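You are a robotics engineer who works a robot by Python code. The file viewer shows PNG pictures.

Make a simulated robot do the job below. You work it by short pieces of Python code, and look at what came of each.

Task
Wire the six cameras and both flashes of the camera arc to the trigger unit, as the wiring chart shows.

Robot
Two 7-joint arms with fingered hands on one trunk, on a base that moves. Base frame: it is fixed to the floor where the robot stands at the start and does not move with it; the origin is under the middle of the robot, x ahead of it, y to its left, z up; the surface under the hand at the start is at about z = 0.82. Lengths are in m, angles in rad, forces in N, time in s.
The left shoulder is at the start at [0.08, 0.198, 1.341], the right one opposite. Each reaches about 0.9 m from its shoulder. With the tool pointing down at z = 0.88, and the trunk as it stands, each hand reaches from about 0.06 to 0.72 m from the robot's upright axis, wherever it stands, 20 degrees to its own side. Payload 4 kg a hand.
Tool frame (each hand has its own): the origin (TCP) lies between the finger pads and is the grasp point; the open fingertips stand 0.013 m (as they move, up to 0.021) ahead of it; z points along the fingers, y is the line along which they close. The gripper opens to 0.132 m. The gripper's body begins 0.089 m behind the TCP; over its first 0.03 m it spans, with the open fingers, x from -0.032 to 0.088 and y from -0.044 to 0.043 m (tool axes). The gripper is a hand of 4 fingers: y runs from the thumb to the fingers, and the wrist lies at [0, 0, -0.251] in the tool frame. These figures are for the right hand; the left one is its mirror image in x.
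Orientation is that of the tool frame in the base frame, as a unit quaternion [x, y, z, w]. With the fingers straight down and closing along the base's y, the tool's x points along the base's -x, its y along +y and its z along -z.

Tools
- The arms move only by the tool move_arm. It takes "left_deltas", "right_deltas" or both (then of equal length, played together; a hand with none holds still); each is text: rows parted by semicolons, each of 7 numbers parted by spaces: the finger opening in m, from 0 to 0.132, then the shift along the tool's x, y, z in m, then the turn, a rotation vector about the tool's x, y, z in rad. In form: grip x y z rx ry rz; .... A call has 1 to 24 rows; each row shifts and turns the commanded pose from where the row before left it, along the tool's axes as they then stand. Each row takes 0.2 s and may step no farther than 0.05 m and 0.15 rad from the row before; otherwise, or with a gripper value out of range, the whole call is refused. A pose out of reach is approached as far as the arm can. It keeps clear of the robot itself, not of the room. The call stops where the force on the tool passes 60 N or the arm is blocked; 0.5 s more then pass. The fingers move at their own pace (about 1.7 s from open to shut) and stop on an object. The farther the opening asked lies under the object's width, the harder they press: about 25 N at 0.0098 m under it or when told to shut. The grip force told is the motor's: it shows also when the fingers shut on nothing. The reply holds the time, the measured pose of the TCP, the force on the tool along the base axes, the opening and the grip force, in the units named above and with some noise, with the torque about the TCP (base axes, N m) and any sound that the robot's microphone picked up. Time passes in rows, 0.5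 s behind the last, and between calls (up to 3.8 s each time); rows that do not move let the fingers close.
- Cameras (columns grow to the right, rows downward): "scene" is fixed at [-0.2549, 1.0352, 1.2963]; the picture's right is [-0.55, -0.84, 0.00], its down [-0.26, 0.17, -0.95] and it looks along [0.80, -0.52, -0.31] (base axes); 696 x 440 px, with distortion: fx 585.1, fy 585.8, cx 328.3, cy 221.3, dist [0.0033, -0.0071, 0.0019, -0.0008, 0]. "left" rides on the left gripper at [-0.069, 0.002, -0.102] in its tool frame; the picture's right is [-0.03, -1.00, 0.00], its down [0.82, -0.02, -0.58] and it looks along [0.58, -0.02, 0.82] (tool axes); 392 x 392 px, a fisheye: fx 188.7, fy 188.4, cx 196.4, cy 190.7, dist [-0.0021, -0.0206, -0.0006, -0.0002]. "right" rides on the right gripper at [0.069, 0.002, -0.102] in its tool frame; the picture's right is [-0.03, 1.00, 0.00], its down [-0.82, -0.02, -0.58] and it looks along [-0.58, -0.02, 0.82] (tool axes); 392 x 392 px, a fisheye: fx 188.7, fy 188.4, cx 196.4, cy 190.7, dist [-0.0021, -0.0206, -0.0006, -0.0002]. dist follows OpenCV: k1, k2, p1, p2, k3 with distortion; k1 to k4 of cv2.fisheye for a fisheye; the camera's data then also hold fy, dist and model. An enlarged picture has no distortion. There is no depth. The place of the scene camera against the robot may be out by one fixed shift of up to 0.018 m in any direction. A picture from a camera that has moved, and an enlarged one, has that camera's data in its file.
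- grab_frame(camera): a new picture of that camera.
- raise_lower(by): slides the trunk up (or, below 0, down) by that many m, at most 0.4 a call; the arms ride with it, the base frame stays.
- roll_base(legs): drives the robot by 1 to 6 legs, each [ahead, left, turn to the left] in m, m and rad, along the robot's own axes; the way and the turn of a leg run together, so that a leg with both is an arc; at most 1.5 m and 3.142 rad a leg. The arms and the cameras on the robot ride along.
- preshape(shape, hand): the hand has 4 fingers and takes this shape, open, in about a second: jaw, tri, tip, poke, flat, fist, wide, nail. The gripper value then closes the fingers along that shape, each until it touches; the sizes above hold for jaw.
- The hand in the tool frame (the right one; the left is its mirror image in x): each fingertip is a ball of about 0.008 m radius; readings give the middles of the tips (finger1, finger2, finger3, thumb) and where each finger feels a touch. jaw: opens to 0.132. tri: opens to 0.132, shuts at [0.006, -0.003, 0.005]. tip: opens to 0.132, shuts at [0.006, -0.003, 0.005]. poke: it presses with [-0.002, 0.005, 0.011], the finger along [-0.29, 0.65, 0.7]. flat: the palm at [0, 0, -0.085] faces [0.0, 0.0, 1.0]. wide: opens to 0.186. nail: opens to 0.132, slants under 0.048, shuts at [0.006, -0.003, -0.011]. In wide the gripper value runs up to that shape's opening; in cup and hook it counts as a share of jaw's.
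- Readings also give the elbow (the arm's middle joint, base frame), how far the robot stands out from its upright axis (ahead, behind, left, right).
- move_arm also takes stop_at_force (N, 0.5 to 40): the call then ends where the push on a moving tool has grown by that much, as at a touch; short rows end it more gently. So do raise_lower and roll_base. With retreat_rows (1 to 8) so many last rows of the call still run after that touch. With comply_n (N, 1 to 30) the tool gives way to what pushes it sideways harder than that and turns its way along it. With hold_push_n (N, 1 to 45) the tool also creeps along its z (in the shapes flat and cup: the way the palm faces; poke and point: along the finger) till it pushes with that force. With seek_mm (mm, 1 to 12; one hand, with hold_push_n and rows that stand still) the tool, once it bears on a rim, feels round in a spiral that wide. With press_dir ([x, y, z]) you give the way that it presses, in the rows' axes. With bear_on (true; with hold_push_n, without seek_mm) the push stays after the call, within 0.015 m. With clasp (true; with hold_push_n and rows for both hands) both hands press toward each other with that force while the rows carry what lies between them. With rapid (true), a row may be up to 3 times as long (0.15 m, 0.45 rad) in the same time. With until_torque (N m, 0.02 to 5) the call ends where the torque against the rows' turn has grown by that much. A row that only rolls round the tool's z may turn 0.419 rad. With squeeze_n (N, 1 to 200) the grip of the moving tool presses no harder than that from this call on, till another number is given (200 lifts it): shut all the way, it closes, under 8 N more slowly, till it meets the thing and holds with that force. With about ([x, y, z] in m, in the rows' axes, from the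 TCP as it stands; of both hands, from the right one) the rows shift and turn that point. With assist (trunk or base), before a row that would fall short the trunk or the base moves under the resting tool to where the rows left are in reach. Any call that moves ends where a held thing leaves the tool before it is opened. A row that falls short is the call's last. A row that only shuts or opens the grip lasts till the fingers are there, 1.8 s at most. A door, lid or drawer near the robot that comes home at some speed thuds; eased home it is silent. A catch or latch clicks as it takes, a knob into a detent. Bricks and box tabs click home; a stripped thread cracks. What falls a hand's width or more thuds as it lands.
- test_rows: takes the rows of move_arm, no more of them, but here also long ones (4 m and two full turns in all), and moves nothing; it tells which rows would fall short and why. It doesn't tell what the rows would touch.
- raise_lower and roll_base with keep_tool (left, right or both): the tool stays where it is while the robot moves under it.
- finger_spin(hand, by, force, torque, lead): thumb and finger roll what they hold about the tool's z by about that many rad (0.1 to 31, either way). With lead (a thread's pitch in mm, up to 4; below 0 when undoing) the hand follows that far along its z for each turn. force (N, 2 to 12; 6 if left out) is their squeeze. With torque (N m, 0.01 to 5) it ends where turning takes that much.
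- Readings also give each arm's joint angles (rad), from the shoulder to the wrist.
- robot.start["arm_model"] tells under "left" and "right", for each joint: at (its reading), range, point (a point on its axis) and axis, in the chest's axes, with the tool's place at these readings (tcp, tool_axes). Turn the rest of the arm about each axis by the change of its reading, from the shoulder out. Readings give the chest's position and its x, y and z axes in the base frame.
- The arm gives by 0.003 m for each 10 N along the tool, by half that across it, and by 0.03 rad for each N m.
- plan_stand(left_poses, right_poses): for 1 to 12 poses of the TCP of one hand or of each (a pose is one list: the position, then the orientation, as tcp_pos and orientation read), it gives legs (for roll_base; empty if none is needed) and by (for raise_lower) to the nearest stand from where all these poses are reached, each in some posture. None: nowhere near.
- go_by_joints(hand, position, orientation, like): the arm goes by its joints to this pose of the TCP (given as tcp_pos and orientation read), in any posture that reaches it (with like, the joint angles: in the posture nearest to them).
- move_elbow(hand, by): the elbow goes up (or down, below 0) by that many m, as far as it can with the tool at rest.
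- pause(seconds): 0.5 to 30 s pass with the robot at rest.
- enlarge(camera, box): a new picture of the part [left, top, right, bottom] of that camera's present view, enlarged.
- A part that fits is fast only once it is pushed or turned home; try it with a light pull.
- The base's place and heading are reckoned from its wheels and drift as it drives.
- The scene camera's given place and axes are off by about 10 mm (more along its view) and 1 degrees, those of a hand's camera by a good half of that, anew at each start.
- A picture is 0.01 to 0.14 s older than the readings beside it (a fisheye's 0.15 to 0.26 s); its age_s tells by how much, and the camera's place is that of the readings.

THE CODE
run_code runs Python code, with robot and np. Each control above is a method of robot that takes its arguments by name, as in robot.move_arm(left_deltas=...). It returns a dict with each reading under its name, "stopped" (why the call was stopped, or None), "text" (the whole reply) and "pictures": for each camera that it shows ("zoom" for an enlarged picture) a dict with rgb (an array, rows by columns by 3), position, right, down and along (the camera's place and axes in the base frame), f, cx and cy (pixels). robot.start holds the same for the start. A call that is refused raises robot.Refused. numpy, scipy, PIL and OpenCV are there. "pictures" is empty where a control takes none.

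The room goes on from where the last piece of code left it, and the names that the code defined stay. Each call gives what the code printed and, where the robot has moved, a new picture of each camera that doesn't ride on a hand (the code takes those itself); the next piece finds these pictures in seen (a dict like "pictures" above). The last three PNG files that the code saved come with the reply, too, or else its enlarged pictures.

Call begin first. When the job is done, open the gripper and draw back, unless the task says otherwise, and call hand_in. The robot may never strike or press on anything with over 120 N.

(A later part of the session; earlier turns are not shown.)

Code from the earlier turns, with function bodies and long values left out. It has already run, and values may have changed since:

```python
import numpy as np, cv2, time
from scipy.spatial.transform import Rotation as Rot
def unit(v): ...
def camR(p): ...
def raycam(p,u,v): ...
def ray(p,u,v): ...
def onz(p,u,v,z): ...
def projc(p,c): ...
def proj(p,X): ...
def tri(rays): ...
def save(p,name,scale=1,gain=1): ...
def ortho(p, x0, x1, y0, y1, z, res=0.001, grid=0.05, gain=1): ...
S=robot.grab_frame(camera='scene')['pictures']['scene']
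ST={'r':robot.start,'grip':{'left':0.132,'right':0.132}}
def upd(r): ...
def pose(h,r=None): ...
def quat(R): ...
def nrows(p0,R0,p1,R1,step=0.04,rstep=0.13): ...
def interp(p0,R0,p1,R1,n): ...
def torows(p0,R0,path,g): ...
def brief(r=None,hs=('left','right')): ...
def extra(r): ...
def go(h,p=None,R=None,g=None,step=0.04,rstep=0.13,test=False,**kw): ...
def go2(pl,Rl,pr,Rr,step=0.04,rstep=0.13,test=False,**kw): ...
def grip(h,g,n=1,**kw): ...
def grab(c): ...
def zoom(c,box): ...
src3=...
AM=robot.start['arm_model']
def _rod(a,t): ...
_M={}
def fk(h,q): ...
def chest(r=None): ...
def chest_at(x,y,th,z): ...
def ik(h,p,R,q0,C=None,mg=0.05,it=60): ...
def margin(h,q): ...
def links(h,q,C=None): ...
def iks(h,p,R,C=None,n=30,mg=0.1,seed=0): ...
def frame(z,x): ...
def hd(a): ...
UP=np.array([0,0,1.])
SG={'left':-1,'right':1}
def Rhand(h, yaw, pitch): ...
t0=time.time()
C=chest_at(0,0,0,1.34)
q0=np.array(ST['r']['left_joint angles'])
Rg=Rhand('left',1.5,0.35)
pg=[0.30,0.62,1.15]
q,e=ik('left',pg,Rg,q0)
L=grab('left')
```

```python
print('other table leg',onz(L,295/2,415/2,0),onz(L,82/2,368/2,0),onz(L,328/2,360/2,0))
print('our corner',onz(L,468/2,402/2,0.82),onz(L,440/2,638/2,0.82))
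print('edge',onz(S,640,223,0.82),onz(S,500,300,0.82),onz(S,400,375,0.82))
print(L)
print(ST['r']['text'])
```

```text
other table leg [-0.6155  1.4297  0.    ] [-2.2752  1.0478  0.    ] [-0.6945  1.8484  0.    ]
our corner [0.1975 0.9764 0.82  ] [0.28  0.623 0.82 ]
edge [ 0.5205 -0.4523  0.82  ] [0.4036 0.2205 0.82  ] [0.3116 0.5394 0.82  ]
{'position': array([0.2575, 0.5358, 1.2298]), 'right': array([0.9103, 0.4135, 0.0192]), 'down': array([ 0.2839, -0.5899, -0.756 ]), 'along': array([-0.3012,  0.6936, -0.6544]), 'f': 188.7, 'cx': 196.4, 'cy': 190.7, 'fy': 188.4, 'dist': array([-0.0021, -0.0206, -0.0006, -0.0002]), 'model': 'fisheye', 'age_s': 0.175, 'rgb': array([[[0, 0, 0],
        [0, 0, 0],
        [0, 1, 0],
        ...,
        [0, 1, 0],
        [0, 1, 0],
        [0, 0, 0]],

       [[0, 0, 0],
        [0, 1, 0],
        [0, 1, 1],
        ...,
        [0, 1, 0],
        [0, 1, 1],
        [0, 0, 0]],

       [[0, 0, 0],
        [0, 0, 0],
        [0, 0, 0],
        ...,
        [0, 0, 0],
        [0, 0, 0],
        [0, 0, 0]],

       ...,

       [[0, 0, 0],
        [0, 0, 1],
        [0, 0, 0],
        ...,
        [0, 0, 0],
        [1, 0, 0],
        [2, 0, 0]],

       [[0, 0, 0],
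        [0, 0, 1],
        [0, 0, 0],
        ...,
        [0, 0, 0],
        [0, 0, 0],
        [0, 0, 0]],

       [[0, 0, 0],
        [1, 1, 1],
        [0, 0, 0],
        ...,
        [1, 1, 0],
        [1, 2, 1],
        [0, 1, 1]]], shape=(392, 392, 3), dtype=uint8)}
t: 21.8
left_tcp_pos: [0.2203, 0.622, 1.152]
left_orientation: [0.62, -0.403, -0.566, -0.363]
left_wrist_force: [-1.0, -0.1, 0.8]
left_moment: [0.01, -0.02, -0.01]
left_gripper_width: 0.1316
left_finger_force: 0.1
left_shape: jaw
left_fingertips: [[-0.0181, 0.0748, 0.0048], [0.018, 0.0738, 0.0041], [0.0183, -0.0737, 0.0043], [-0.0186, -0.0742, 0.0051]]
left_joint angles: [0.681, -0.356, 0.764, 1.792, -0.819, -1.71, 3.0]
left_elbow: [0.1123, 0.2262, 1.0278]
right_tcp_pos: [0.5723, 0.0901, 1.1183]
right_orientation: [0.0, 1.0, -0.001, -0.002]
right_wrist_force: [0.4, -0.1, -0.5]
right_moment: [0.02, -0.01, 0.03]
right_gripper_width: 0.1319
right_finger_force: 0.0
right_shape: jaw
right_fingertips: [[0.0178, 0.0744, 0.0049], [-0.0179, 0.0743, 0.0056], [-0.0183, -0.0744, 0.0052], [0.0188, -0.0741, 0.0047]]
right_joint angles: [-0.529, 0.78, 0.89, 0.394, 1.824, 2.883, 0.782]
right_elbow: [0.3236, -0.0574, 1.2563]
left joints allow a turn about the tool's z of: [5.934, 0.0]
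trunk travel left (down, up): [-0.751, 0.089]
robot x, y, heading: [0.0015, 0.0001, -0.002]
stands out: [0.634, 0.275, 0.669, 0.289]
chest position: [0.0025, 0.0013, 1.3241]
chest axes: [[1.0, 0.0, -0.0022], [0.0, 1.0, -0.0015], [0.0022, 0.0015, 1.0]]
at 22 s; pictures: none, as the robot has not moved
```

```python
print(go2([0.45,0.25,1.17],Rhand('left',0.0,0.96),[0.50,-0.15,1.15],None,test=True))
for h,p in (('left',[0.45,0.25,1.17]),('right',[0.45,-0.22,1.17])):
    s=iks(h,p,Rhand(h,0,0.96),n=30)
    for q in sorted(s,key=lambda q:-margin(h,q))[:8]: print(h,q.round(2),links(h,q)[:7,2].round(2))
```

```text
right hand would fall short: row 10, 11, 12, 13, 14, 15, 16, 17 (row 10: joint 3, 4, 6 at its end (1 is at the shoulder); short by 0.016 m and 0.0 rad; no clear posture reaches the last pose from here; it does with the base -0.1 m ahead and 0.0 to the left; it does with the tool turned by [0.367, -0.367, 0.0] rad about the base axes; with assist the robot looks for a place from which the rows are in reach)
left fingertips at the last pose, as now bent (base frame): [[0.469, 0.325, 1.176], [0.44, 0.325, 1.156], [0.441, 0.177, 1.156], [0.47, 0.177, 1.176]]
right fingertips at the last pose, as now bent (base frame): [[0.48, -0.077, 1.143], [0.516, -0.077, 1.143], [0.516, -0.225, 1.143], [0.48, -0.225, 1.143]]
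at 22 s; pictures: scene
```

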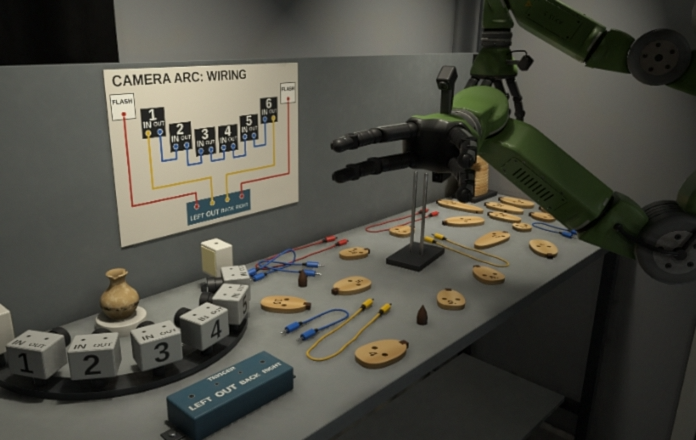

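```python
C0=chest_at(0,0,0,0.0); sh=np.array([0.0765,0.197,0])
seeds=[[0,0.3,0.5,1.0,2.4,2.1,-2.0],[0,0.3,0.5,1.0,1.0,-2.1,1.8],[0,0,0.5,1.2,1.0,0.5,0.3],[0,0,0.5,1.2,-2.0,-0.6,-2.3],[0,0,.5,1.2,0,-1.3,2.3],[0,0,.5,1.2,-1.0,1.0,2.3]]
for pitch,yaw in [(1.57,0),(0.9,0),(0,0),(0,-0.6),(0,0.6),(0,-1.2),(0,1.2)]:
    print('pitch',pitch,'yaw',yaw,' rho:',np.arange(0.2,0.86,0.05).round(2))
    for dz in [0,-0.1,-0.2,-0.3,-0.4,-0.5,-0.58]:
        row=''
        for rho in np.arange(0.2,0.86,0.05):
            b=set()
            for s in seeds:
                q,e=ik('left',sh+[rho,0,dz],Rhand('left',yaw,pitch),s,C0,mg=0.08,it=30)
                if e<1e-3: b.add('+' if q[5]>0 else '-')
                if len(b)==2: break
            row+=' '+('B' if len(b)==2 else (b.pop() if b else '.'))
        print('  %5.2f'%dz,row)
```

```text
pitch 1.57 yaw 0  rho: [0.2  0.25 0.3  0.35 0.4  0.45 0.5  0.55 0.6  0.65 0.7  0.75 0.8  0.85]
   0.00  . . . . . . . . . . . . . .
  -0.10  . . . . . . . . B . . . . .
  -0.20  . . . . . . . B B . . . . .
  -0.30  . . . . . B B B B . . . . .
  -0.40  B B B B B B B B B . . . . .
  -0.50  B B B B B B B B . . . . . .
  -0.58  B B B B B B B B . . . . . .
pitch 0.9 yaw 0  rho: [0.2  0.25 0.3  0.35 0.4  0.45 0.5  0.55 0.6  0.65 0.7  0.75 0.8  0.85]
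   0.00  . . . . . . . B B B B B . .
  -0.10  . . . . . B B B B B B B . .
  -0.20  . . B B B B B B B B B B B .
  -0.30  . . B B B B B B B B B B . .
  -0.40  . B B B B B B B B B B - . .
  -0.50  - - - - B B B B - - - . . .
  -0.58  - - - - - - - - - - . . . .
pitch 0 yaw 0  rho: [0.2  0.25 0.3  0.35 0.4  0.45 0.5  0.55 0.6  0.65 0.7  0.75 0.8  0.85]
   0.00  . . . - B B B B B B - - - -
  -0.10  . . . . - - - - - - - - - -
  -0.20  . . . - - - - - - - B B B B
  -0.30  . B B B B B B B B B B B + .
  -0.40  + B + + + + + + + + + + . .
  -0.50  + B + + + + + + + + . . . .
  -0.58  B B + + + + + . . . . . . .
pitch 0 yaw -0.6  rho: [0.2  0.25 0.3  0.35 0.4  0.45 0.5  0.55 0.6  0.65 0.7  0.75 0.8  0.85]
   0.00  + B B B B B B B B B B B B .
  -0.10  + - B B B B B B B B B B - .
  -0.20  . B B B - B B B B B B B B .
  -0.30  . B B B B B B B B B B B . .
  -0.40  - B B B B B B B B B . . . .
  -0.50  - B B B B B B B . . . . . .
  -0.58  - B B B B B . . . . . . . .
pitch 0 yaw 0.6  rho: [0.2  0.25 0.3  0.35 0.4  0.45 0.5  0.55 0.6  0.65 0.7  0.75 0.8  0.85]
   0.00  B B B B B B B B B B B B B .
  -0.10  B + B B B B B B B B B B + .
  -0.20  . B B B + B B B B B B B B .
  -0.30  . B B B B B B B B B B B . .
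  -0.40  + B B B B B B B B B . . . .
  -0.50  B B B B B B B B . . . . . .
  -0.58  B B B B B B . . . . . . . .
pitch 0 yaw -1.2  rho: [0.2  0.25 0.3  0.35 0.4  0.45 0.5  0.55 0.6  0.65 0.7  0.75 0.8  0.85]
   0.00  + + B B B B B B B B . . . .
  -0.10  . + + B B B B B B B . . . .
  -0.20  . . + B B B B B B B . . . .
  -0.30  . . + B B B B B B . . . . .
  -0.40  . . - B B B B . . . . . . .
  -0.50  . - - B B . . . . . . . . .
  -0.58  - - . . . . . . . . . . . .
pitch 0 yaw 1.2  rho: [0.2  0.25 0.3  0.35 0.4  0.45 0.5  0.55 0.6  0.65 0.7  0.75 0.8  0.85]
   0.00  B B B B B B B B B B . . . .
  -0.10  + B B B B B B B B B . . . .
  -0.20  . . B B B B B B B B . . . .
  -0.30  . . B B B B B B B . . . . .
  -0.40  . . B B B B B . . . . . . .
  -0.50  . B B B B . . . . . . . . .
  -0.58  B B . . . . . . . . . . . .
at 22 s; pictures: none, as the robot has not moved
```

```python
r=upd(robot.raise_lower(by=0.05)); brief()
for h,p in (('left',[0.53,0.22,1.16]),('right',[0.53,-0.22,1.16])):
    q,e=ik(h,p,Rhand(h,0,0.9),[0,0.3,0.5,1.0,2.4,1.5,-1.8]); print(h,q,e)
    print(go(h,p,Rhand(h,0,0.9),test=True))
```

```text
left p [0.2196 0.6214 1.2   ] z [-0.409  0.907 -0.097] y [-0.912 -0.411  0.006] F [-0.8, 1.1, 0.1] w 0.1316 gf 0.1 q [0.679, -0.353, 0.764, 1.796, -0.817, -1.714, 2.995]
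right p [0.5738 0.0911 1.1659] z [-0.004 -0.002 -1.   ] y [-0.     1.    -0.002] F [-0.3, 0.2, -0.1] w 0.1319 gf 0.1 q [-0.527, 0.794, 0.89, 0.377, 1.84, 2.868, 0.798]
t 23.0 base [0.0015, 0.0001, -0.002] stopped None []
left [ 0.0696 -0.3792  1.2276  1.6678  2.3176  2.3416 -2.4823] 1.838953369434978e-05
every row is in reach
left fingertips at the last pose, as now bent (base frame): [[0.55, 0.296, 1.169], [0.522, 0.296, 1.146], [0.523, 0.148, 1.146], [0.551, 0.148, 1.169]]
right [ 0.0825 -0.3784  1.2268  1.6674  2.3259  2.3413 -2.4898] 1.8631651410434886e-05
every row is in reach
right fingertips at the last pose, as now bent (base frame): [[0.537, -0.285, 1.165], [0.51, -0.281, 1.143], [0.527, -0.134, 1.149], [0.555, -0.139, 1.172]]
at 23 s; pictures: scene
```

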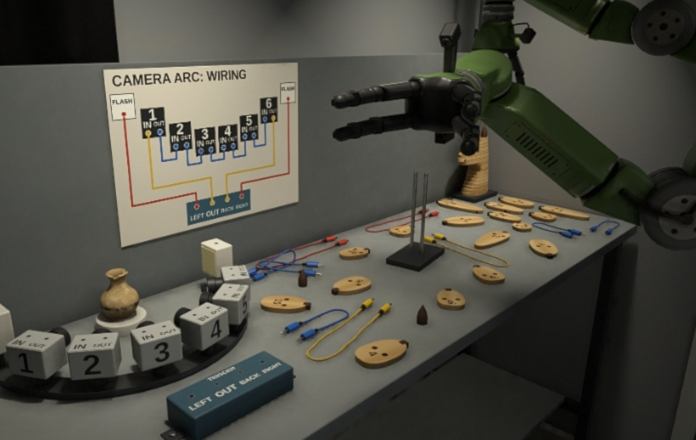

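```python
r=go('right',[0.53,-0.22,1.16],Rhand('right',0,0.9),rstep=0.14); 
r=go('left',[0.53,0.22,1.16],Rhand('left',0,0.9)); brief()
L=grab('left'); save(L,'a.png',2,1.4); Rr=grab('right'); save(Rr,'b.png',2,1.4)
```

```text
STOP stopped in row 5 (left hand): the arm was blocked (arm near the robot's body); the commanded pose is now the measured one
left p [0.2823 0.5385 1.1921] z [-0.076  0.972 -0.223] y [-0.989 -0.045  0.141] F [1.2, 0.2, -0.8] w 0.1316 gf 0.1 q [0.414, -0.693, 1.045, 1.923, -0.634, -1.77, 2.786]
right p [ 0.5283 -0.2217  1.1609] z [ 0.624  0.005 -0.781] y [ 0.    -1.    -0.006] F [0.5, -0.2, -0.8] w 0.1319 gf 0.1 q [0.089, -0.684, 1.677, 1.384, 2.48, 2.107, -2.349]
t 29.9 base [0.0015, 0.0001, -0.002] stopped stopped in row 5 (left hand): the arm was blocked (arm near the robot's body); the commanded pose is now the measured one ["left joints allow a turn about the tool's z of: [0.349, -0.175]", 'stops so far: 1', "stopped in row 5 (left hand): the arm was blocked (arm near the robot's body); the commanded pose is now the measured one"]
at 30 s; pictures: scene, a.png, b.png
```

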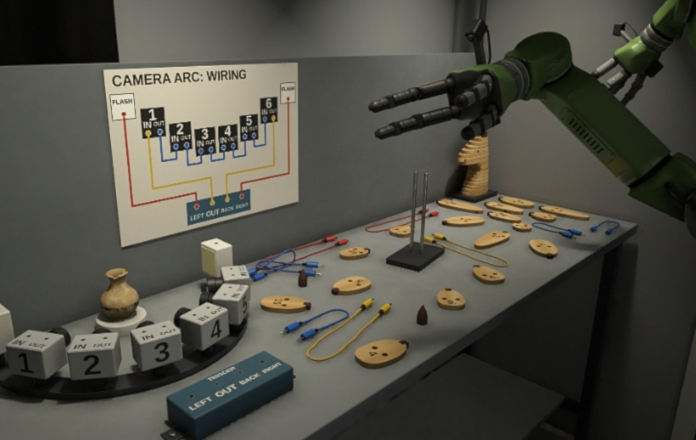

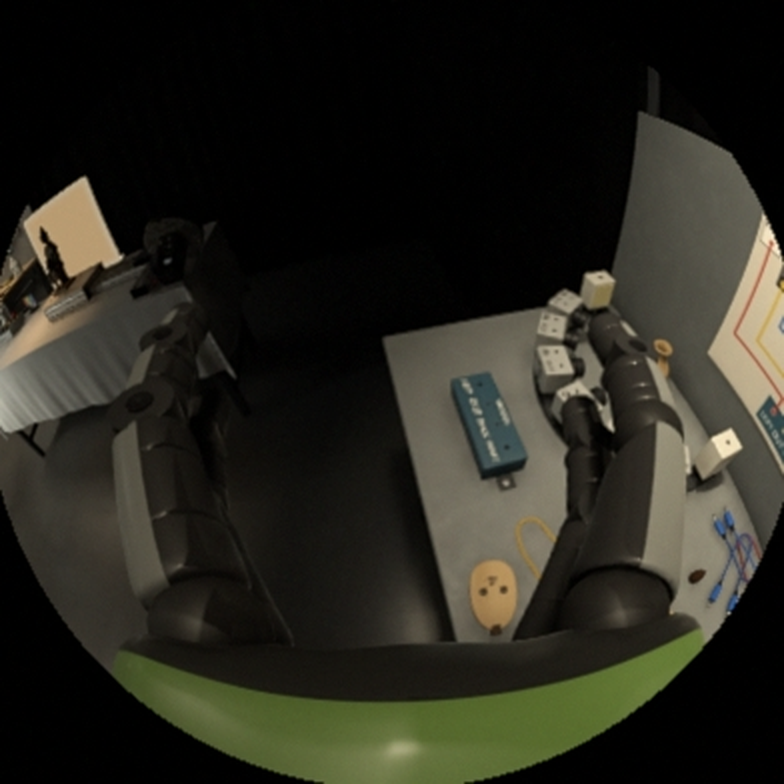

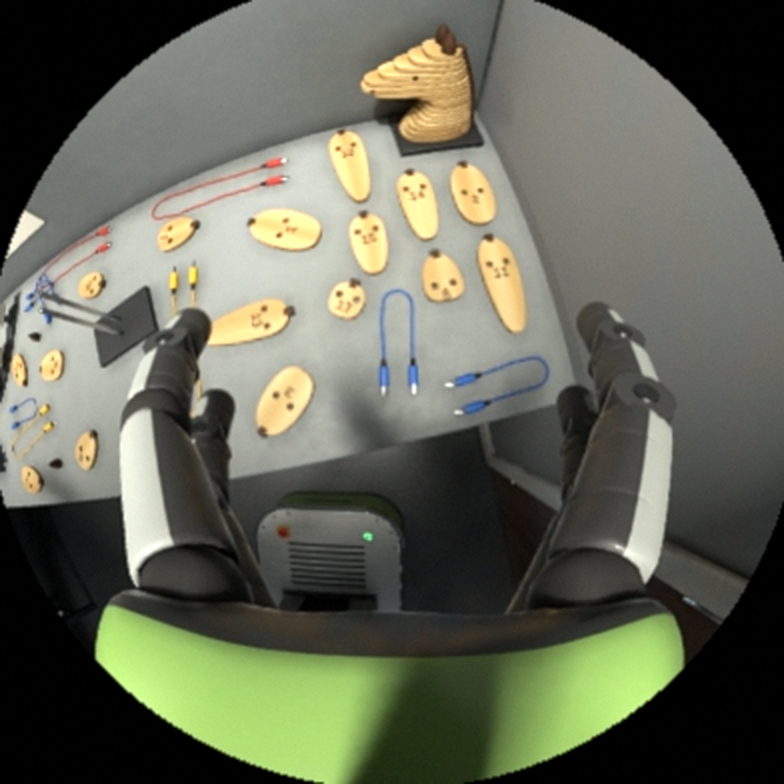

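```python
r=go('left',[0.42,0.62,1.2],Rhand('left',1.1,0.5)); brief(hs=['left'])
if not r['stopped']:
    r=go('left',[0.55,0.42,1.18],Rhand('left',0.4,0.9)); brief(hs=['left'])
L=grab('left'); save(L,'a.png',2,1.4)
```

```text
left p [0.4208 0.6212 1.2011] z [ 0.401  0.78  -0.481] y [-0.89   0.456 -0.002] F [-0.8, -0.2, -0.7] w 0.1316 gf 0.2 q [0.761, -0.353, 1.236, 1.51, 0.183, -1.621, 2.288]
t 31.5 base [0.0015, 0.0001, -0.002] stopped None ["left joints allow a turn about the tool's z of: [5.236, -0.698]", 'stops so far: 1']
left p [0.551  0.418  1.1789] z [ 0.57   0.25  -0.783] y [-0.391  0.92   0.009] F [0.2, 0.5, 0.0] w 0.1316 gf 0.0 q [0.45, -0.284, 1.506, 1.152, 0.742, -2.1, 2.246]
t 33.3 base [0.0015, 0.0001, -0.002] stopped None ["left joints allow a turn about the tool's z of: [5.76, -0.698]", 'stops so far: 1']
at 33 s; pictures: scene, a.png
```

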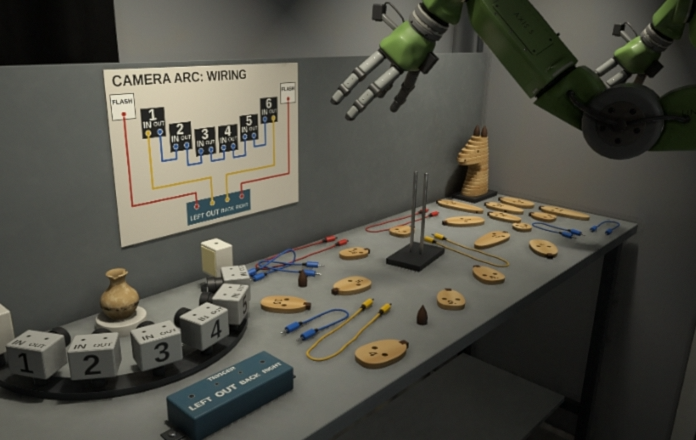

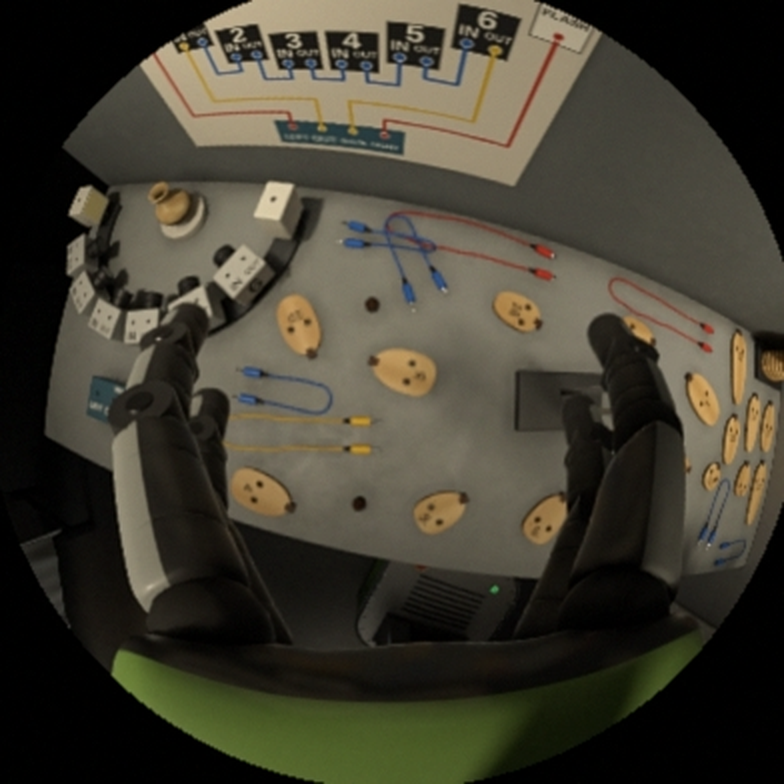

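```python
import pickle,os
os.makedirs('log',exist_ok=True)
START={'S':S,'L':L,'R':grab('right')}
z1=zoom('left',[160,90,240,170]); save(z1,'a.png',2,1.6); print(z1['rgb'].shape,z1['f'])
z2=zoom('scene',[235,225,350,295]); save(z2,'b.png',1.5,1.3)
z3=zoom('scene',[270,295,400,375]); save(z3,'c.png',1.5,1.3)
pickle.dump(START,open('log/start.pkl','wb'))
print({k:v for k,v in z1.items() if k!='rgb'})
```

```text
(392, 392, 3) 790.4
{'position': array([0.543 , 0.4148, 1.3014]), 'right': array([ 0.4067, -0.9136,  0.0065]), 'down': array([-0.912 , -0.4064, -0.0562]), 'along': array([ 0.0539,  0.017 , -0.9984]), 'f': 790.4, 'cx': 178.4, 'cy': 479.2, 'age_s': 0.203}
at 33 s; pictures: a.png, b.png, c.png
```

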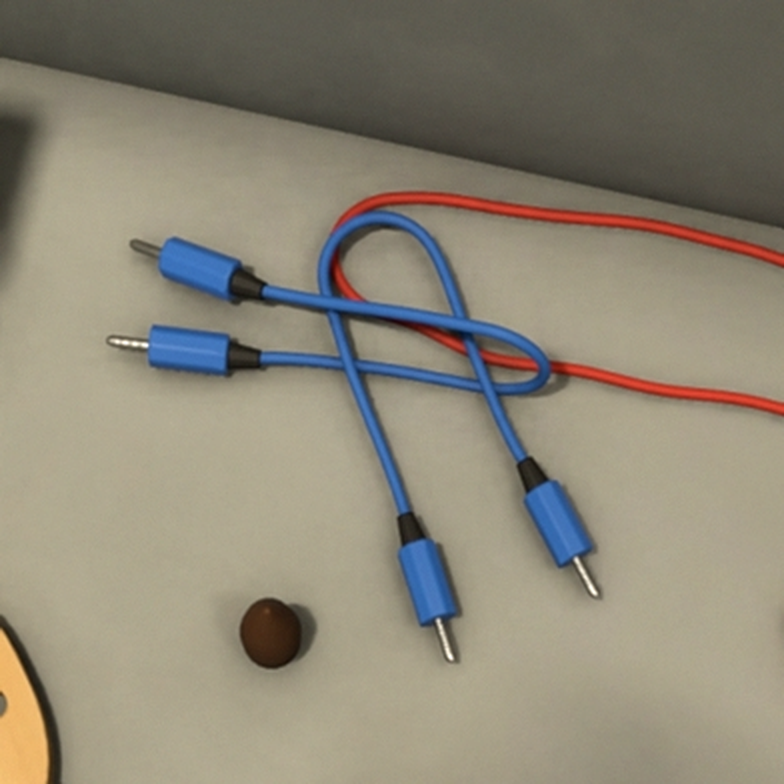

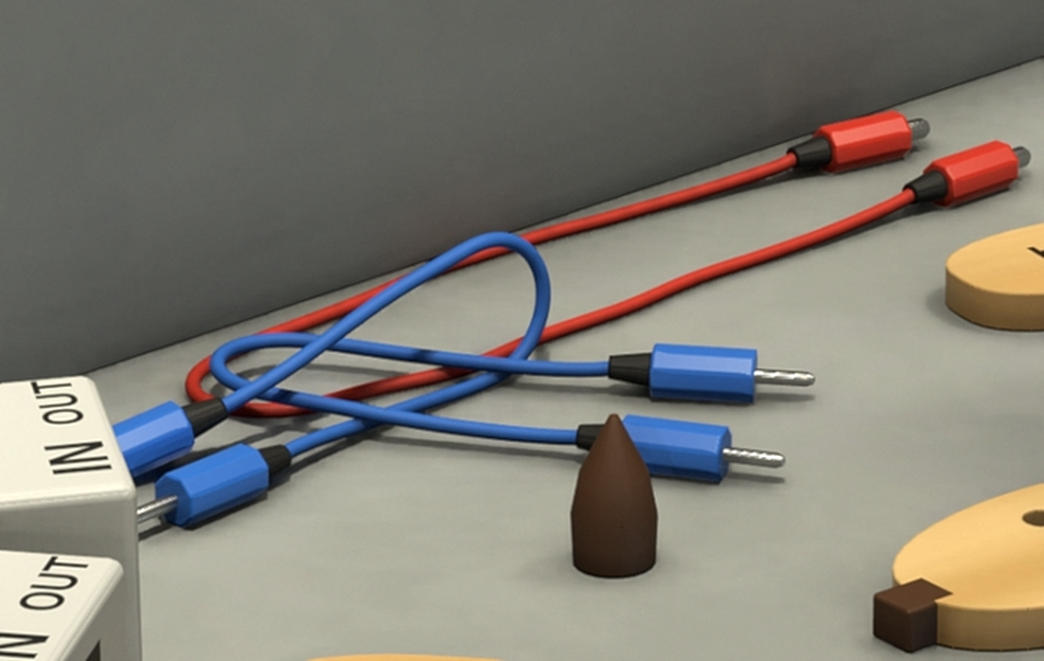

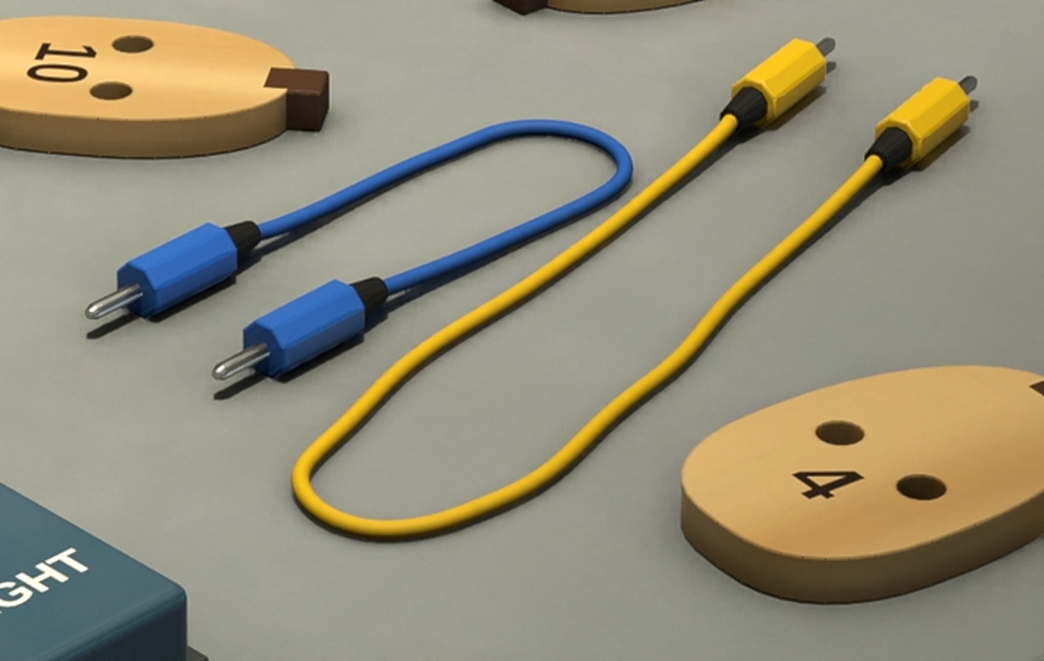

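```python
print('base front',onz(START['R'],165,250,0.25),onz(START['R'],165,255,0.3))
TH=0.215
def W(u,v,z=0): return u*hd(TH)+v*hd(TH+np.pi/2)+z*UP
def TT(p): p=np.asarray(p); return np.array([p@hd(TH),p@hd(TH+np.pi/2),p[2]])
r=upd(robot.roll_base(legs=[[0,0,0.217],[0,0.60,0]])); brief()
print(r['stands out'],r['chest position'],r['pictures'].keys())
L=grab('left'); save(L,'a.png',2,1.4); Rr=grab('right'); save(Rr,'b.png',2,1.2)
```

```text
base front [ 0.2483 -0.0189  0.25  ] [ 0.2329 -0.0275  0.3   ]
left p [0.3258 1.1029 1.178 ] z [ 0.51   0.356 -0.783] y [-0.572  0.82   0.001] F [0.3, -0.5, -0.3] w 0.1316 gf 0.0 q [0.452, -0.29, 1.51, 1.154, 0.747, -2.1, 2.248]
right p [0.4371 0.472  1.1619] z [ 0.61   0.132 -0.781] y [ 0.208 -0.978 -0.003] F [0.2, -0.8, -0.8] w 0.1319 gf 0.1 q [0.093, -0.709, 1.649, 1.403, 2.508, 2.059, -2.325]
t 37.6 base [-0.1264, 0.5763, 0.205] stopped None ['stops so far: 1']
[0.608, 0.275, 0.508, 0.302] [-0.1238, 0.5831, 1.3669] dict_keys([])
at 38 s; pictures: scene, a.png, b.png
```

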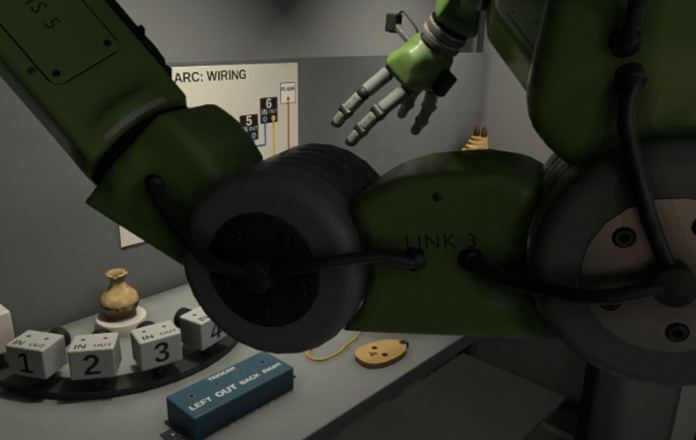

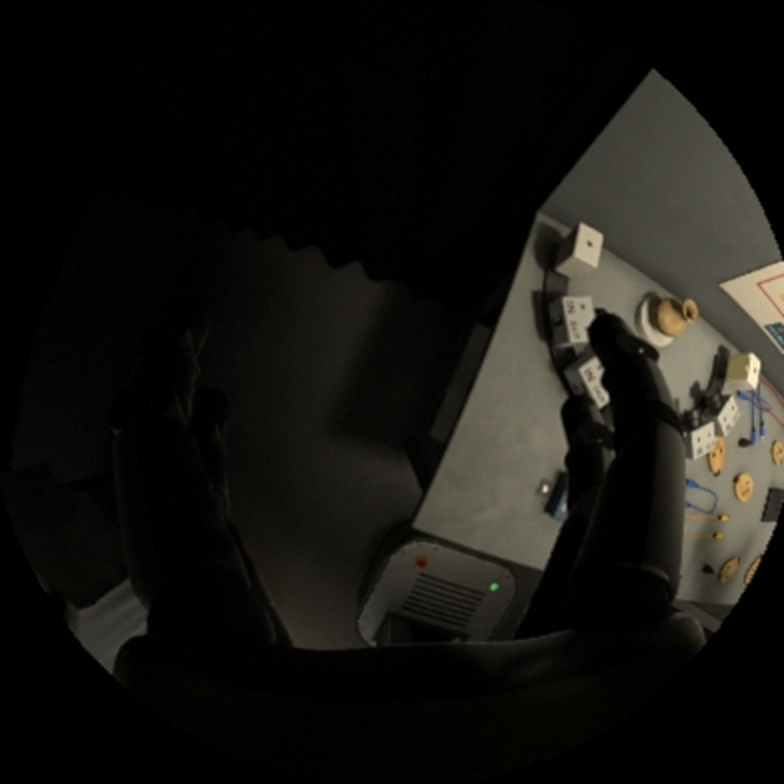

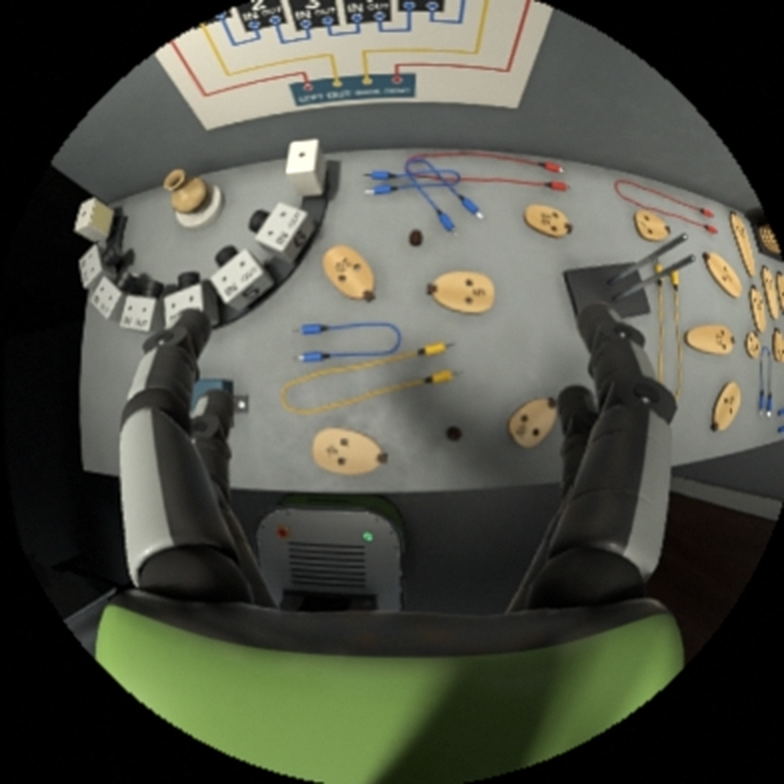

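```python
r=go('left',W(0.60,0.68,1.12),Rhand('left',TH,0.9)); brief()
L=grab('left'); save(L,'a.png',2,1.4)
z=zoom('left',[90,60,300,270]); save(z,'b.png',2.5,1.4)
```

```text
left p [0.4408 0.791  1.1173] z [ 0.608  0.134 -0.782] y [-0.213  0.977  0.001] F [-0.7, 0.2, -0.7] w 0.1316 gf 0.0 q [-0.288, -0.323, 1.396, 1.154, 0.435, -1.915, 2.419]
right p [0.438  0.47   1.1597] z [ 0.609  0.131 -0.782] y [ 0.206 -0.979 -0.004] F [-0.9, 0.0, -0.2] w 0.1319 gf 0.0 q [0.089, -0.735, 1.681, 1.384, 2.519, 2.037, -2.313]
t 40.5 base [-0.1242, 0.5768, 0.209] stopped None ["left joints allow a turn about the tool's z of: [5.585, -0.524]", 'stops so far: 1']
at 41 s; pictures: scene, a.png, b.png
```

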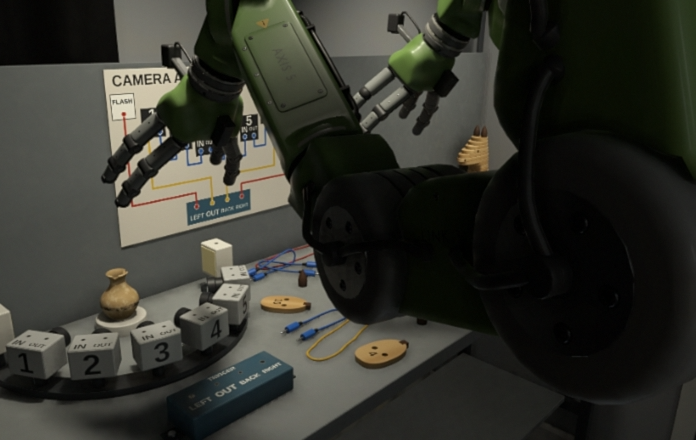

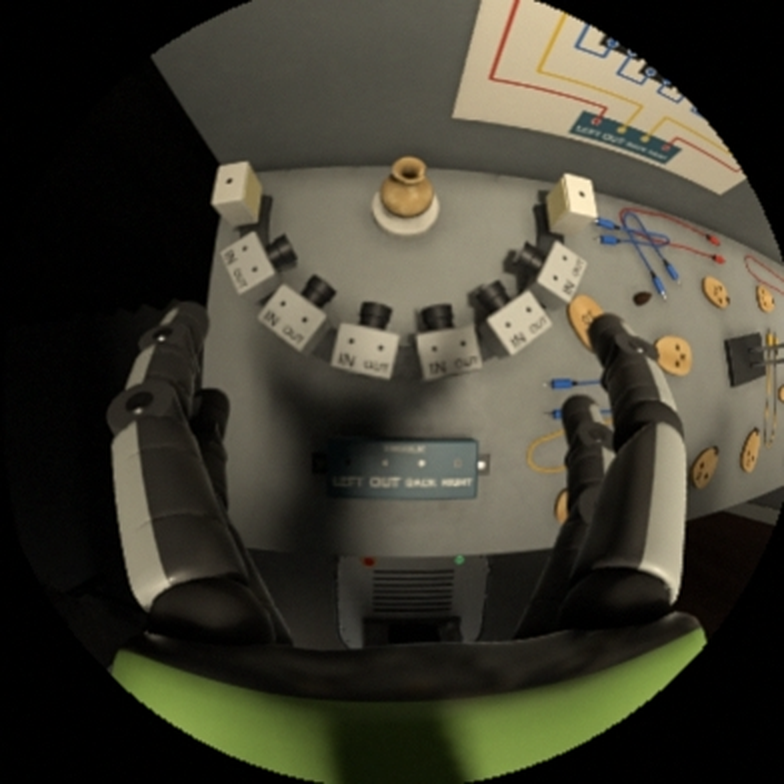

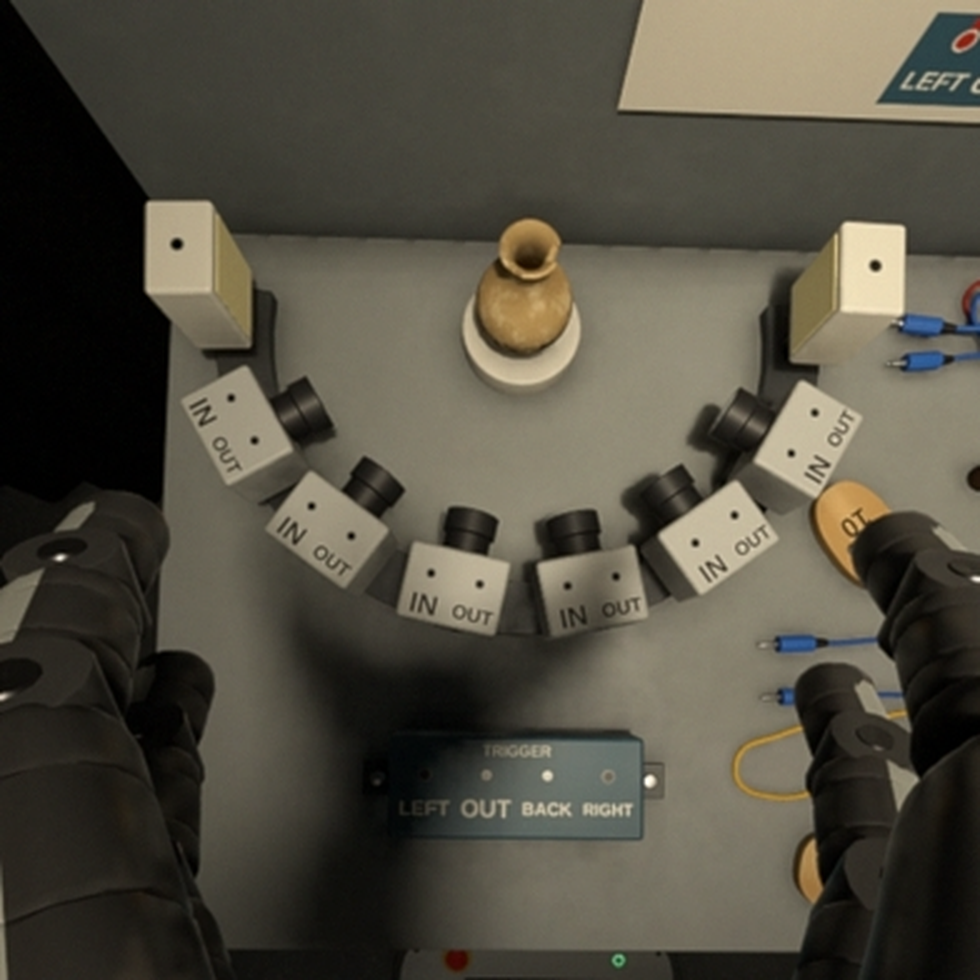

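```python
px={'FL':(177,243),'1I':(231,398),'1O':(254,440),'2I':(311,506),'2O':(351,536),'3I':(431,573),'3O':(479,584),'4I':(567,585),'4O':(616,576),'5I':(695,543),'5O':(734,515),'6I':(791,453),'6O':(815,412),'FR':(875,265),'TL':(425,774),'TO':(486,775),'TB':(547,775),'TR':(608,776)}
zs=zoom('scene',[0,230,300,440])
sp={'FL':(16,247),'1I':(139,332),'1O':(196,341),'2I':(312,345),'2O':(381,340),'3I':(503,320),'3O':(566,303),'4I':(661,267),'4O':(704,244),'5I':(756,203),'5O':(773,180),'6I':(781,142),'6O':(776,123),'FR':(730,42),'TL':(653,523),'TO':(732,484),'TB':(806,448),'TR':(876,414)}
SK={}
for k in px:
    X,e=tri([ray(z,(px[k][0]+.5)/2.5-.5,(px[k][1]+.5)/2.5-.5),ray(zs,sp[k][0]/1.5,sp[k][1]/1.5)])
    SK[k]=X; print(k,X,TT(X),np.round(e,4))
```

```text
FL [0.6248 1.0184 0.9221] [0.8277 0.8617 0.9221] [0.0096 0.0096]
1I [0.5554 0.9795 0.9011] [0.7516 0.8385 0.9011] [0.0101 0.0101]
1O [0.5346 0.9602 0.9013] [0.7272 0.8241 0.9013] [0.0097 0.0097]
2I [0.5052 0.9192 0.9017] [0.6897 0.7902 0.9017] [0.0095 0.0095]
2O [0.4938 0.8932 0.9022] [0.673  0.7673 0.9022] [0.0096 0.0096]
3I [0.4837 0.8444 0.9032] [0.6527 0.7217 0.9032] [0.0091 0.0091]
3O [0.4836 0.8167 0.9041] [0.6467 0.6947 0.9041] [0.0087 0.0087]
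4I [0.4939 0.769  0.9053] [0.6466 0.646  0.9053] [0.0082 0.0082]
4O [0.5048 0.7438 0.9062] [0.6518 0.619  0.9062] [0.008 0.008]
5I [0.5322 0.7057 0.9076] [0.6705 0.5759 0.9076] [0.0077 0.0077]
5O [0.5521 0.688  0.9083] [0.6862 0.5544 0.9083] [0.0073 0.0073]
6I [0.5928 0.6652 0.9097] [0.7211 0.5234 0.9097] [0.0074 0.0074]
6O [0.6186 0.6567 0.9097] [0.7444 0.5096 0.9097] [0.0071 0.0071]
FR [0.6896 0.6522 0.934 ] [0.8129 0.4901 0.934 ] [0.0069 0.0069]
TL [0.3681 0.8234 0.8601] [0.5353 0.7259 0.8601] [0.0085 0.0085]
TO [0.3762 0.7866 0.861 ] [0.5354 0.6883 0.861 ] [0.0081 0.0081]
TB [0.3847 0.7499 0.8614] [0.5358 0.6506 0.8614] [0.0076 0.0076]
TR [0.3926 0.7132 0.8621] [0.5357 0.613  0.8621] [0.007 0.007]
at 41 s; pictures: 060_zoom.png
```

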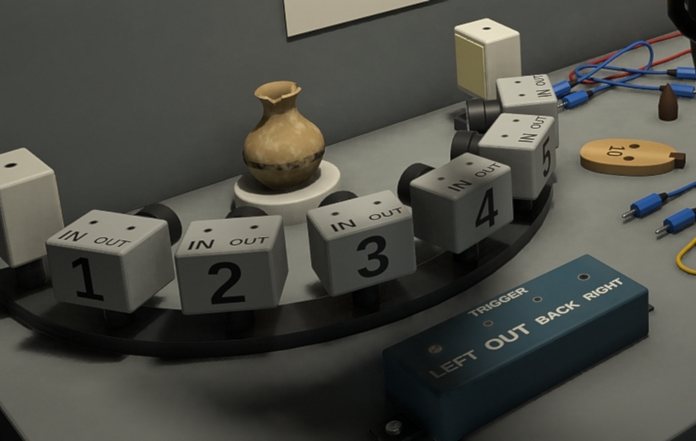

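```python
src4='''
CAL={'left':np.zeros(6),'right':np.zeros(6)}
def fixp(p,c):
    # apply the hand-eye correction to a picture's data
    d=CAL.get(c)
    if d is None: return p
    q=dict(p); R=camR(p); q['raw']=(np.array(p['position']),R); q['cam']=c
    q['position']=p['position']+R@d[:3]; R=R@Rot.from_rotvec(d[3:]).as_matrix()
    q['right'],q['down'],q['along']=R.T; return q
def grab(c): return fixp(robot.grab_frame(camera=c)['pictures'][c],c)
def zoom(c,box): return fixp(robot.enlarge(camera=c,box=[int(b) for b in box])['pictures']['zoom'],c)
def zoomat(c,full,X,size=66):
    u,v=proj(full,X); H,Wd=full['rgb'].shape[:2]
    l=int(np.clip(round(u-size/2),0,Wd-size)); t=int(np.clip(round(v-size/2),0,H-size))
    return zoom(c,[l,t,l+size,t+size])
def patch(p,X,half=0.012,res=0.0001,ex=None,ey=None):
    ex=hd(TH-np.pi/2) if ex is None else ex; ey=-hd(TH) if ey is None else ey
    n=int(round(half/res)); a=np.arange(-n,n+1)*res
    P=X+a[None,:,None]*ex+a[:,None,None]*ey
    uv=proj(p,P).astype(np.float32)
    return cv2.remap(p['rgb'],uv[...,0],uv[...,1],cv2.INTER_CUBIC,borderMode=cv2.BORDER_CONSTANT),P
def findhole(p,X,rad=0.0023,search=0.008,ring=False):
    res=0.0001; im,P=patch(p,X,search+rad*1.9,res); g=im.astype(np.float32).mean(2)
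    n=int(rad*1.8/res); yy,xx=np.mgrid[-n:n+1,-n:n+1]; rr=np.hypot(xx,yy)*res
    T=cv2.GaussianBlur((rr>rad).astype(np.float32),(0,0),3)
    m=cv2.matchTemplate(g,T,cv2.TM_CCOEFF_NORMED)
    i,j=np.unravel_index(np.argmax(m),m.shape)
    im=im.copy(); cv2.circle(im,(j+n,i+n),int(rad/res),(0,255,0),1)
    return P[i+n,j+n],float(m[i,j]),im
def infov(full,X,lim=165):
    u,v=proj(full,X); return np.hypot(u-full['cx'],v-full['cy'])<lim and v<300
def montage(ims,name,cols=7,size=150,gain=1.3):
    ims=[cv2.resize(i,(size,size),interpolation=cv2.INTER_AREA) for i in ims]
    while len(ims)%cols: ims.append(np.zeros_like(ims[0]))
    save(np.vstack([np.hstack(ims[i:i+cols]) for i in range(0,len(ims),cols)]),name,1,gain)
def lookholes(c,keys=None,search=0.008,thr=0.8):
    full=grab(c); obs=[]; ims=[]; z=None
    for k in (keys or [k for k in SK if k[0]!='T']):
        if not infov(full,SK[k]): continue
        if z is None or not all(45<a<347 for a in proj(z,SK[k])): z=zoomat(c,full,SK[k])
        Xo,s,im=findhole(z,SK[k],0.0031 if k[0]=='F' else 0.0023,search)
        cv2.putText(im,'%s %.2f'%(k,s),(2,22),0,0.8,(255,255,0),2); ims.append(im)
        if s>thr:
            d=camR(z).T@unit(Xo-z['position'])
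            obs.append(dict(k=k,c=c,d=d,pos=z['raw'][0],R=z['raw'][1],X=Xo,s=s,o=np.array(z['position'])))
    return obs,ims,full
def cgo(h,p=None,R=None,**kw):
    t=go(h,p,R,test=True,**{k:v for k,v in kw.items() if k in('step','rstep')})
    if not t.startswith('every row is in reach'): raise RuntimeError(t)
    r=go(h,p,R,**kw)
    if r['stopped'] and not kw.get('stop_at_force'): raise RuntimeError(r['stopped'])
    return r
'''
open('vis.py','w').write(src4); exec(src4)
for k in SK:
    zz={'F':0.928,'T':0.861}.get(k[0],0.903)
    SK[k]=onz(z,(px[k][0]+.5)/2.5-.5,(px[k][1]+.5)/2.5-.5,zz)
t0=time.time()
obs,ims,full=lookholes('left'); print(len(obs),time.time()-t0); montage(ims,'a.png')
VIEWS=[obs]
r=upd(robot.pause(seconds=0.5)); brief()
```

```text
14 6.326316833496094
left p [0.4413 0.7914 1.1183] z [ 0.608  0.134 -0.782] y [-0.213  0.977  0.001] F [0.4, 0.4, 0.4] w 0.1316 gf 0.1 q [-0.286, -0.323, 1.395, 1.152, 0.435, -1.911, 2.417]
right p [0.4379 0.4701 1.1597] z [ 0.609  0.131 -0.782] y [ 0.206 -0.979 -0.004] F [-0.5, 0.1, 0.3] w 0.1319 gf 0.1 q [0.089, -0.735, 1.681, 1.384, 2.519, 2.037, -2.313]
t 41.1 base [-0.1242, 0.5768, 0.209] stopped None ['left_mean force: [-0.26, -0.36, -0.1]', 'right_mean force: [0.4, 0.09, 0.04]', 'stops so far: 1']
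at 41 s; pictures: scene, a.png
```

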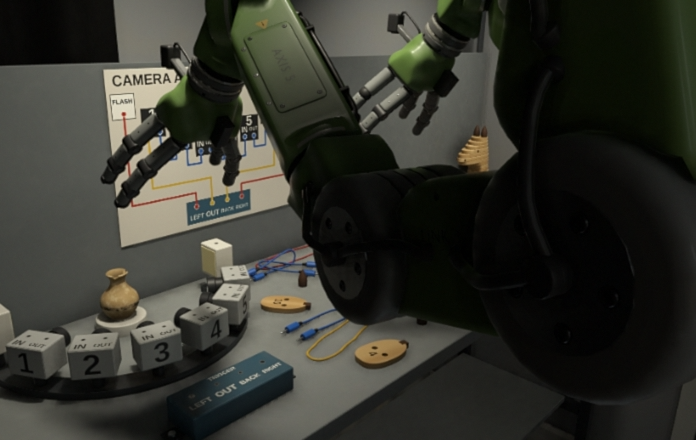

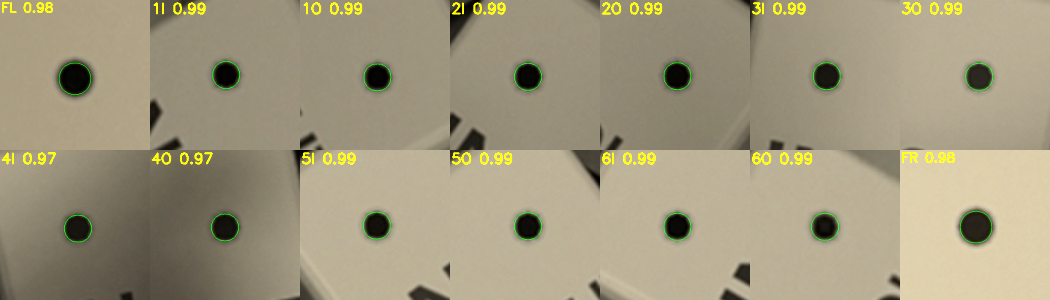

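```python
def settle(s=0.5): return upd(robot.pause(seconds=s))
plan=[(0.66,0.68,1.04,0,0.9),(0.66,0.72,1.04,-0.6,0.9),(0.62,0.76,1.06,-0.7,0.5),(0.60,0.68,1.05,0,0.45),(0.64,0.66,1.05,0.6,0.6),(0.66,0.68,1.04,0.7,1.0),(0.70,0.70,1.06,0.2,1.25)]
allims=[]
for u,v,zz,yaw,pitch in plan:
    try: cgo('left',W(u,v,zz),Rhand('left',TH+yaw,pitch))
    except RuntimeError as e: print('skip',e); continue
    settle(); obs,ims,full=lookholes('left',search=0.011); VIEWS.append(obs); allims+=ims
    print(len(obs),len(ims),ST['r']['left_joint angles'],ST['r']['robot x, y, heading'])
montage(allims,'a.png',cols=12,size=90)
```

```text
12 14 [-0.244, -0.136, 1.157, 0.967, 0.311, -1.59, 2.278] [-0.1242, 0.5768, 0.209]
12 14 [0.052, -0.07, 1.136, 0.904, 0.904, -1.705, 1.494] [-0.1242, 0.5768, 0.209]
12 14 [0.307, -0.339, 1.087, 1.161, 1.33, -1.524, 1.038] [-0.1242, 0.5768, 0.209]
14 14 [-0.34, -0.646, 1.122, 1.403, -0.164, -0.965, 2.271] [-0.1242, 0.5768, 0.209]
skip left hand would fall short: row 5 (row 5: joint 7 at its end (1 is at the shoulder); short by 0.007 m and 0.105 rad; another posture of the arm reaches the last pose; with assist the robot looks for a place from which the rows are in reach)
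left fingertips at the last pose, as now bent (base frame): [[0.439, 0.842, 1.063], [0.425, 0.827, 1.033], [0.534, 0.726, 1.033], [0.547, 0.741, 1.063]]
skip left hand would fall short: row 6, 7 (row 6: joint 7 at its end (1 is at the shoulder); short by 0.005 m and 0.087 rad; another posture of the arm reaches the last pose; with assist the robot looks for a place from which the rows are in reach)
left fingertips at the last pose, as now bent (base frame): [[0.451, 0.864, 1.046], [0.432, 0.84, 1.027], [0.55, 0.75, 1.027], [0.568, 0.774, 1.047]]
11 14 [-0.182, 0.45, 1.063, 0.356, 0.49, -1.901, 2.559] [-0.1242, 0.5768, 0.209]
at 52 s; pictures: scene, a.png
```

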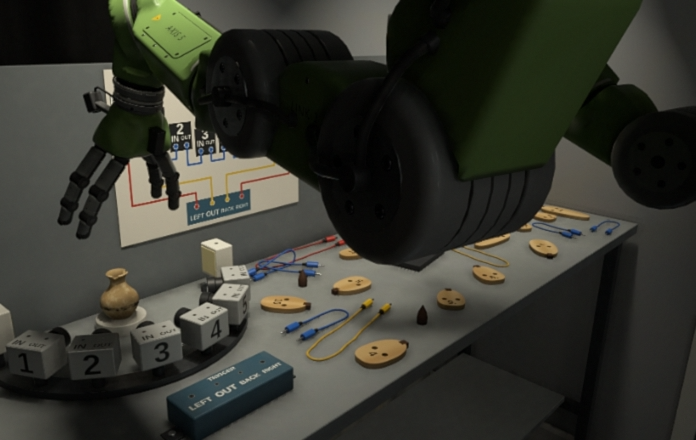

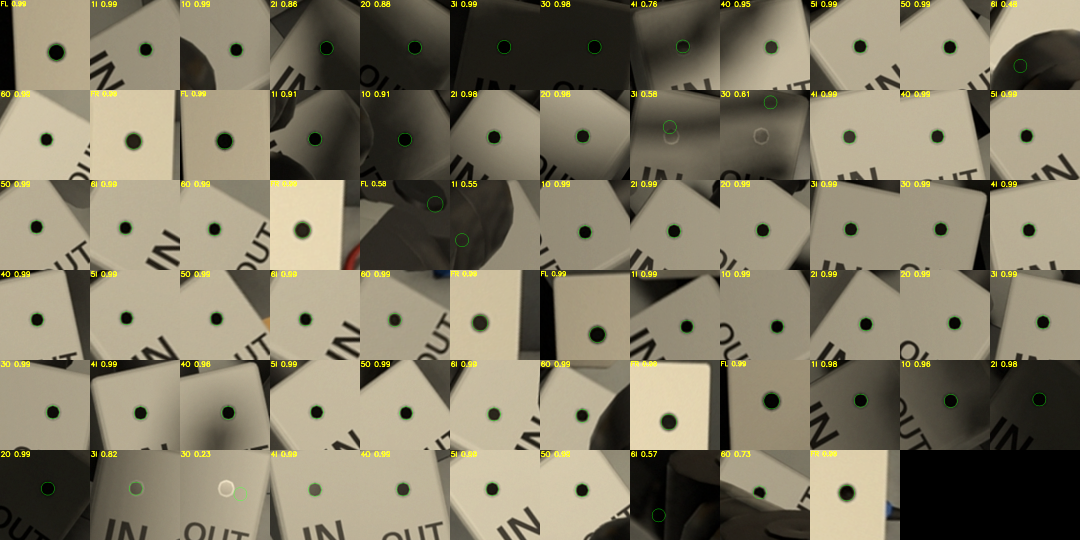

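```python
cgo('left',W(0.52,0.95,1.12),Rhand('left',TH+0.1,0.9))
settle(); obs,ims,full=lookholes('left',search=0.011); VIEWS.append(obs)
plan=[(0.62,0.60,1.12,0.2,0.9),(0.66,0.64,1.04,0.3,0.9),(0.66,0.62,1.04,0.9,0.9),(0.62,0.58,1.06,0.9,0.5),(0.60,0.62,1.05,0.2,0.5),(0.66,0.60,1.05,-0.3,0.9),(0.66,0.62,1.06,0.3,1.2)]
allims=[]
for u,v,zz,yaw,pitch in plan:
    try: cgo('right',W(u,v,zz),Rhand('right',TH+yaw,pitch))
    except RuntimeError as e: print('skip',e); continue
    settle(); obs,ims,full=lookholes('right',search=0.012); VIEWS.append(obs); allims+=ims
    print(len(obs),len(ims),ST['r']['right_joint angles'],ST['r']['robot x, y, heading'])
montage(allims,'a.png',cols=12,size=90,gain=1)
```

```text
14 14 [-0.435, -0.082, 1.312, 0.979, 2.398, 1.885, -1.988] [-0.1242, 0.5768, 0.209]
12 14 [-0.445, 0.068, 1.049, 0.859, 2.59, 1.557, -1.899] [-0.1242, 0.5768, 0.209]
skip right hand would fall short: row 5 (row 5: joint 3, 5 at its end (1 is at the shoulder); short by 0.003 m and 0.07 rad; another posture of the arm reaches the last pose; with assist the robot looks for a place from which the rows are in reach)
right fingertips at the last pose, as now bent (base frame): [[0.586, 0.729, 1.047], [0.574, 0.704, 1.025], [0.441, 0.77, 1.025], [0.453, 0.795, 1.048]]
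skip right hand would fall short: row 3, 4, 5, 6 (row 3: joint 5 at its end (1 is at the shoulder); short by 0.009 m and 0.087 rad; another posture of the arm reaches the last pose; with assist the robot looks for a place from which the rows are in reach)
right fingertips at the last pose, as now bent (base frame): [[0.554, 0.678, 1.073], [0.546, 0.663, 1.042], [0.413, 0.728, 1.042], [0.421, 0.743, 1.074]]
13 14 [-0.546, -0.421, 1.025, 1.339, 2.477, 1.091, -1.466] [-0.1242, 0.5768, 0.209]
10 14 [-0.539, 0.176, 0.991, 0.757, 2.122, 1.745, -1.332] [-0.1242, 0.5768, 0.209]
13 13 [-0.393, 0.365, 1.023, 0.543, 2.506, 1.888, -2.091] [-0.1242, 0.5768, 0.209]
at 66 s; pictures: scene, a.png
```

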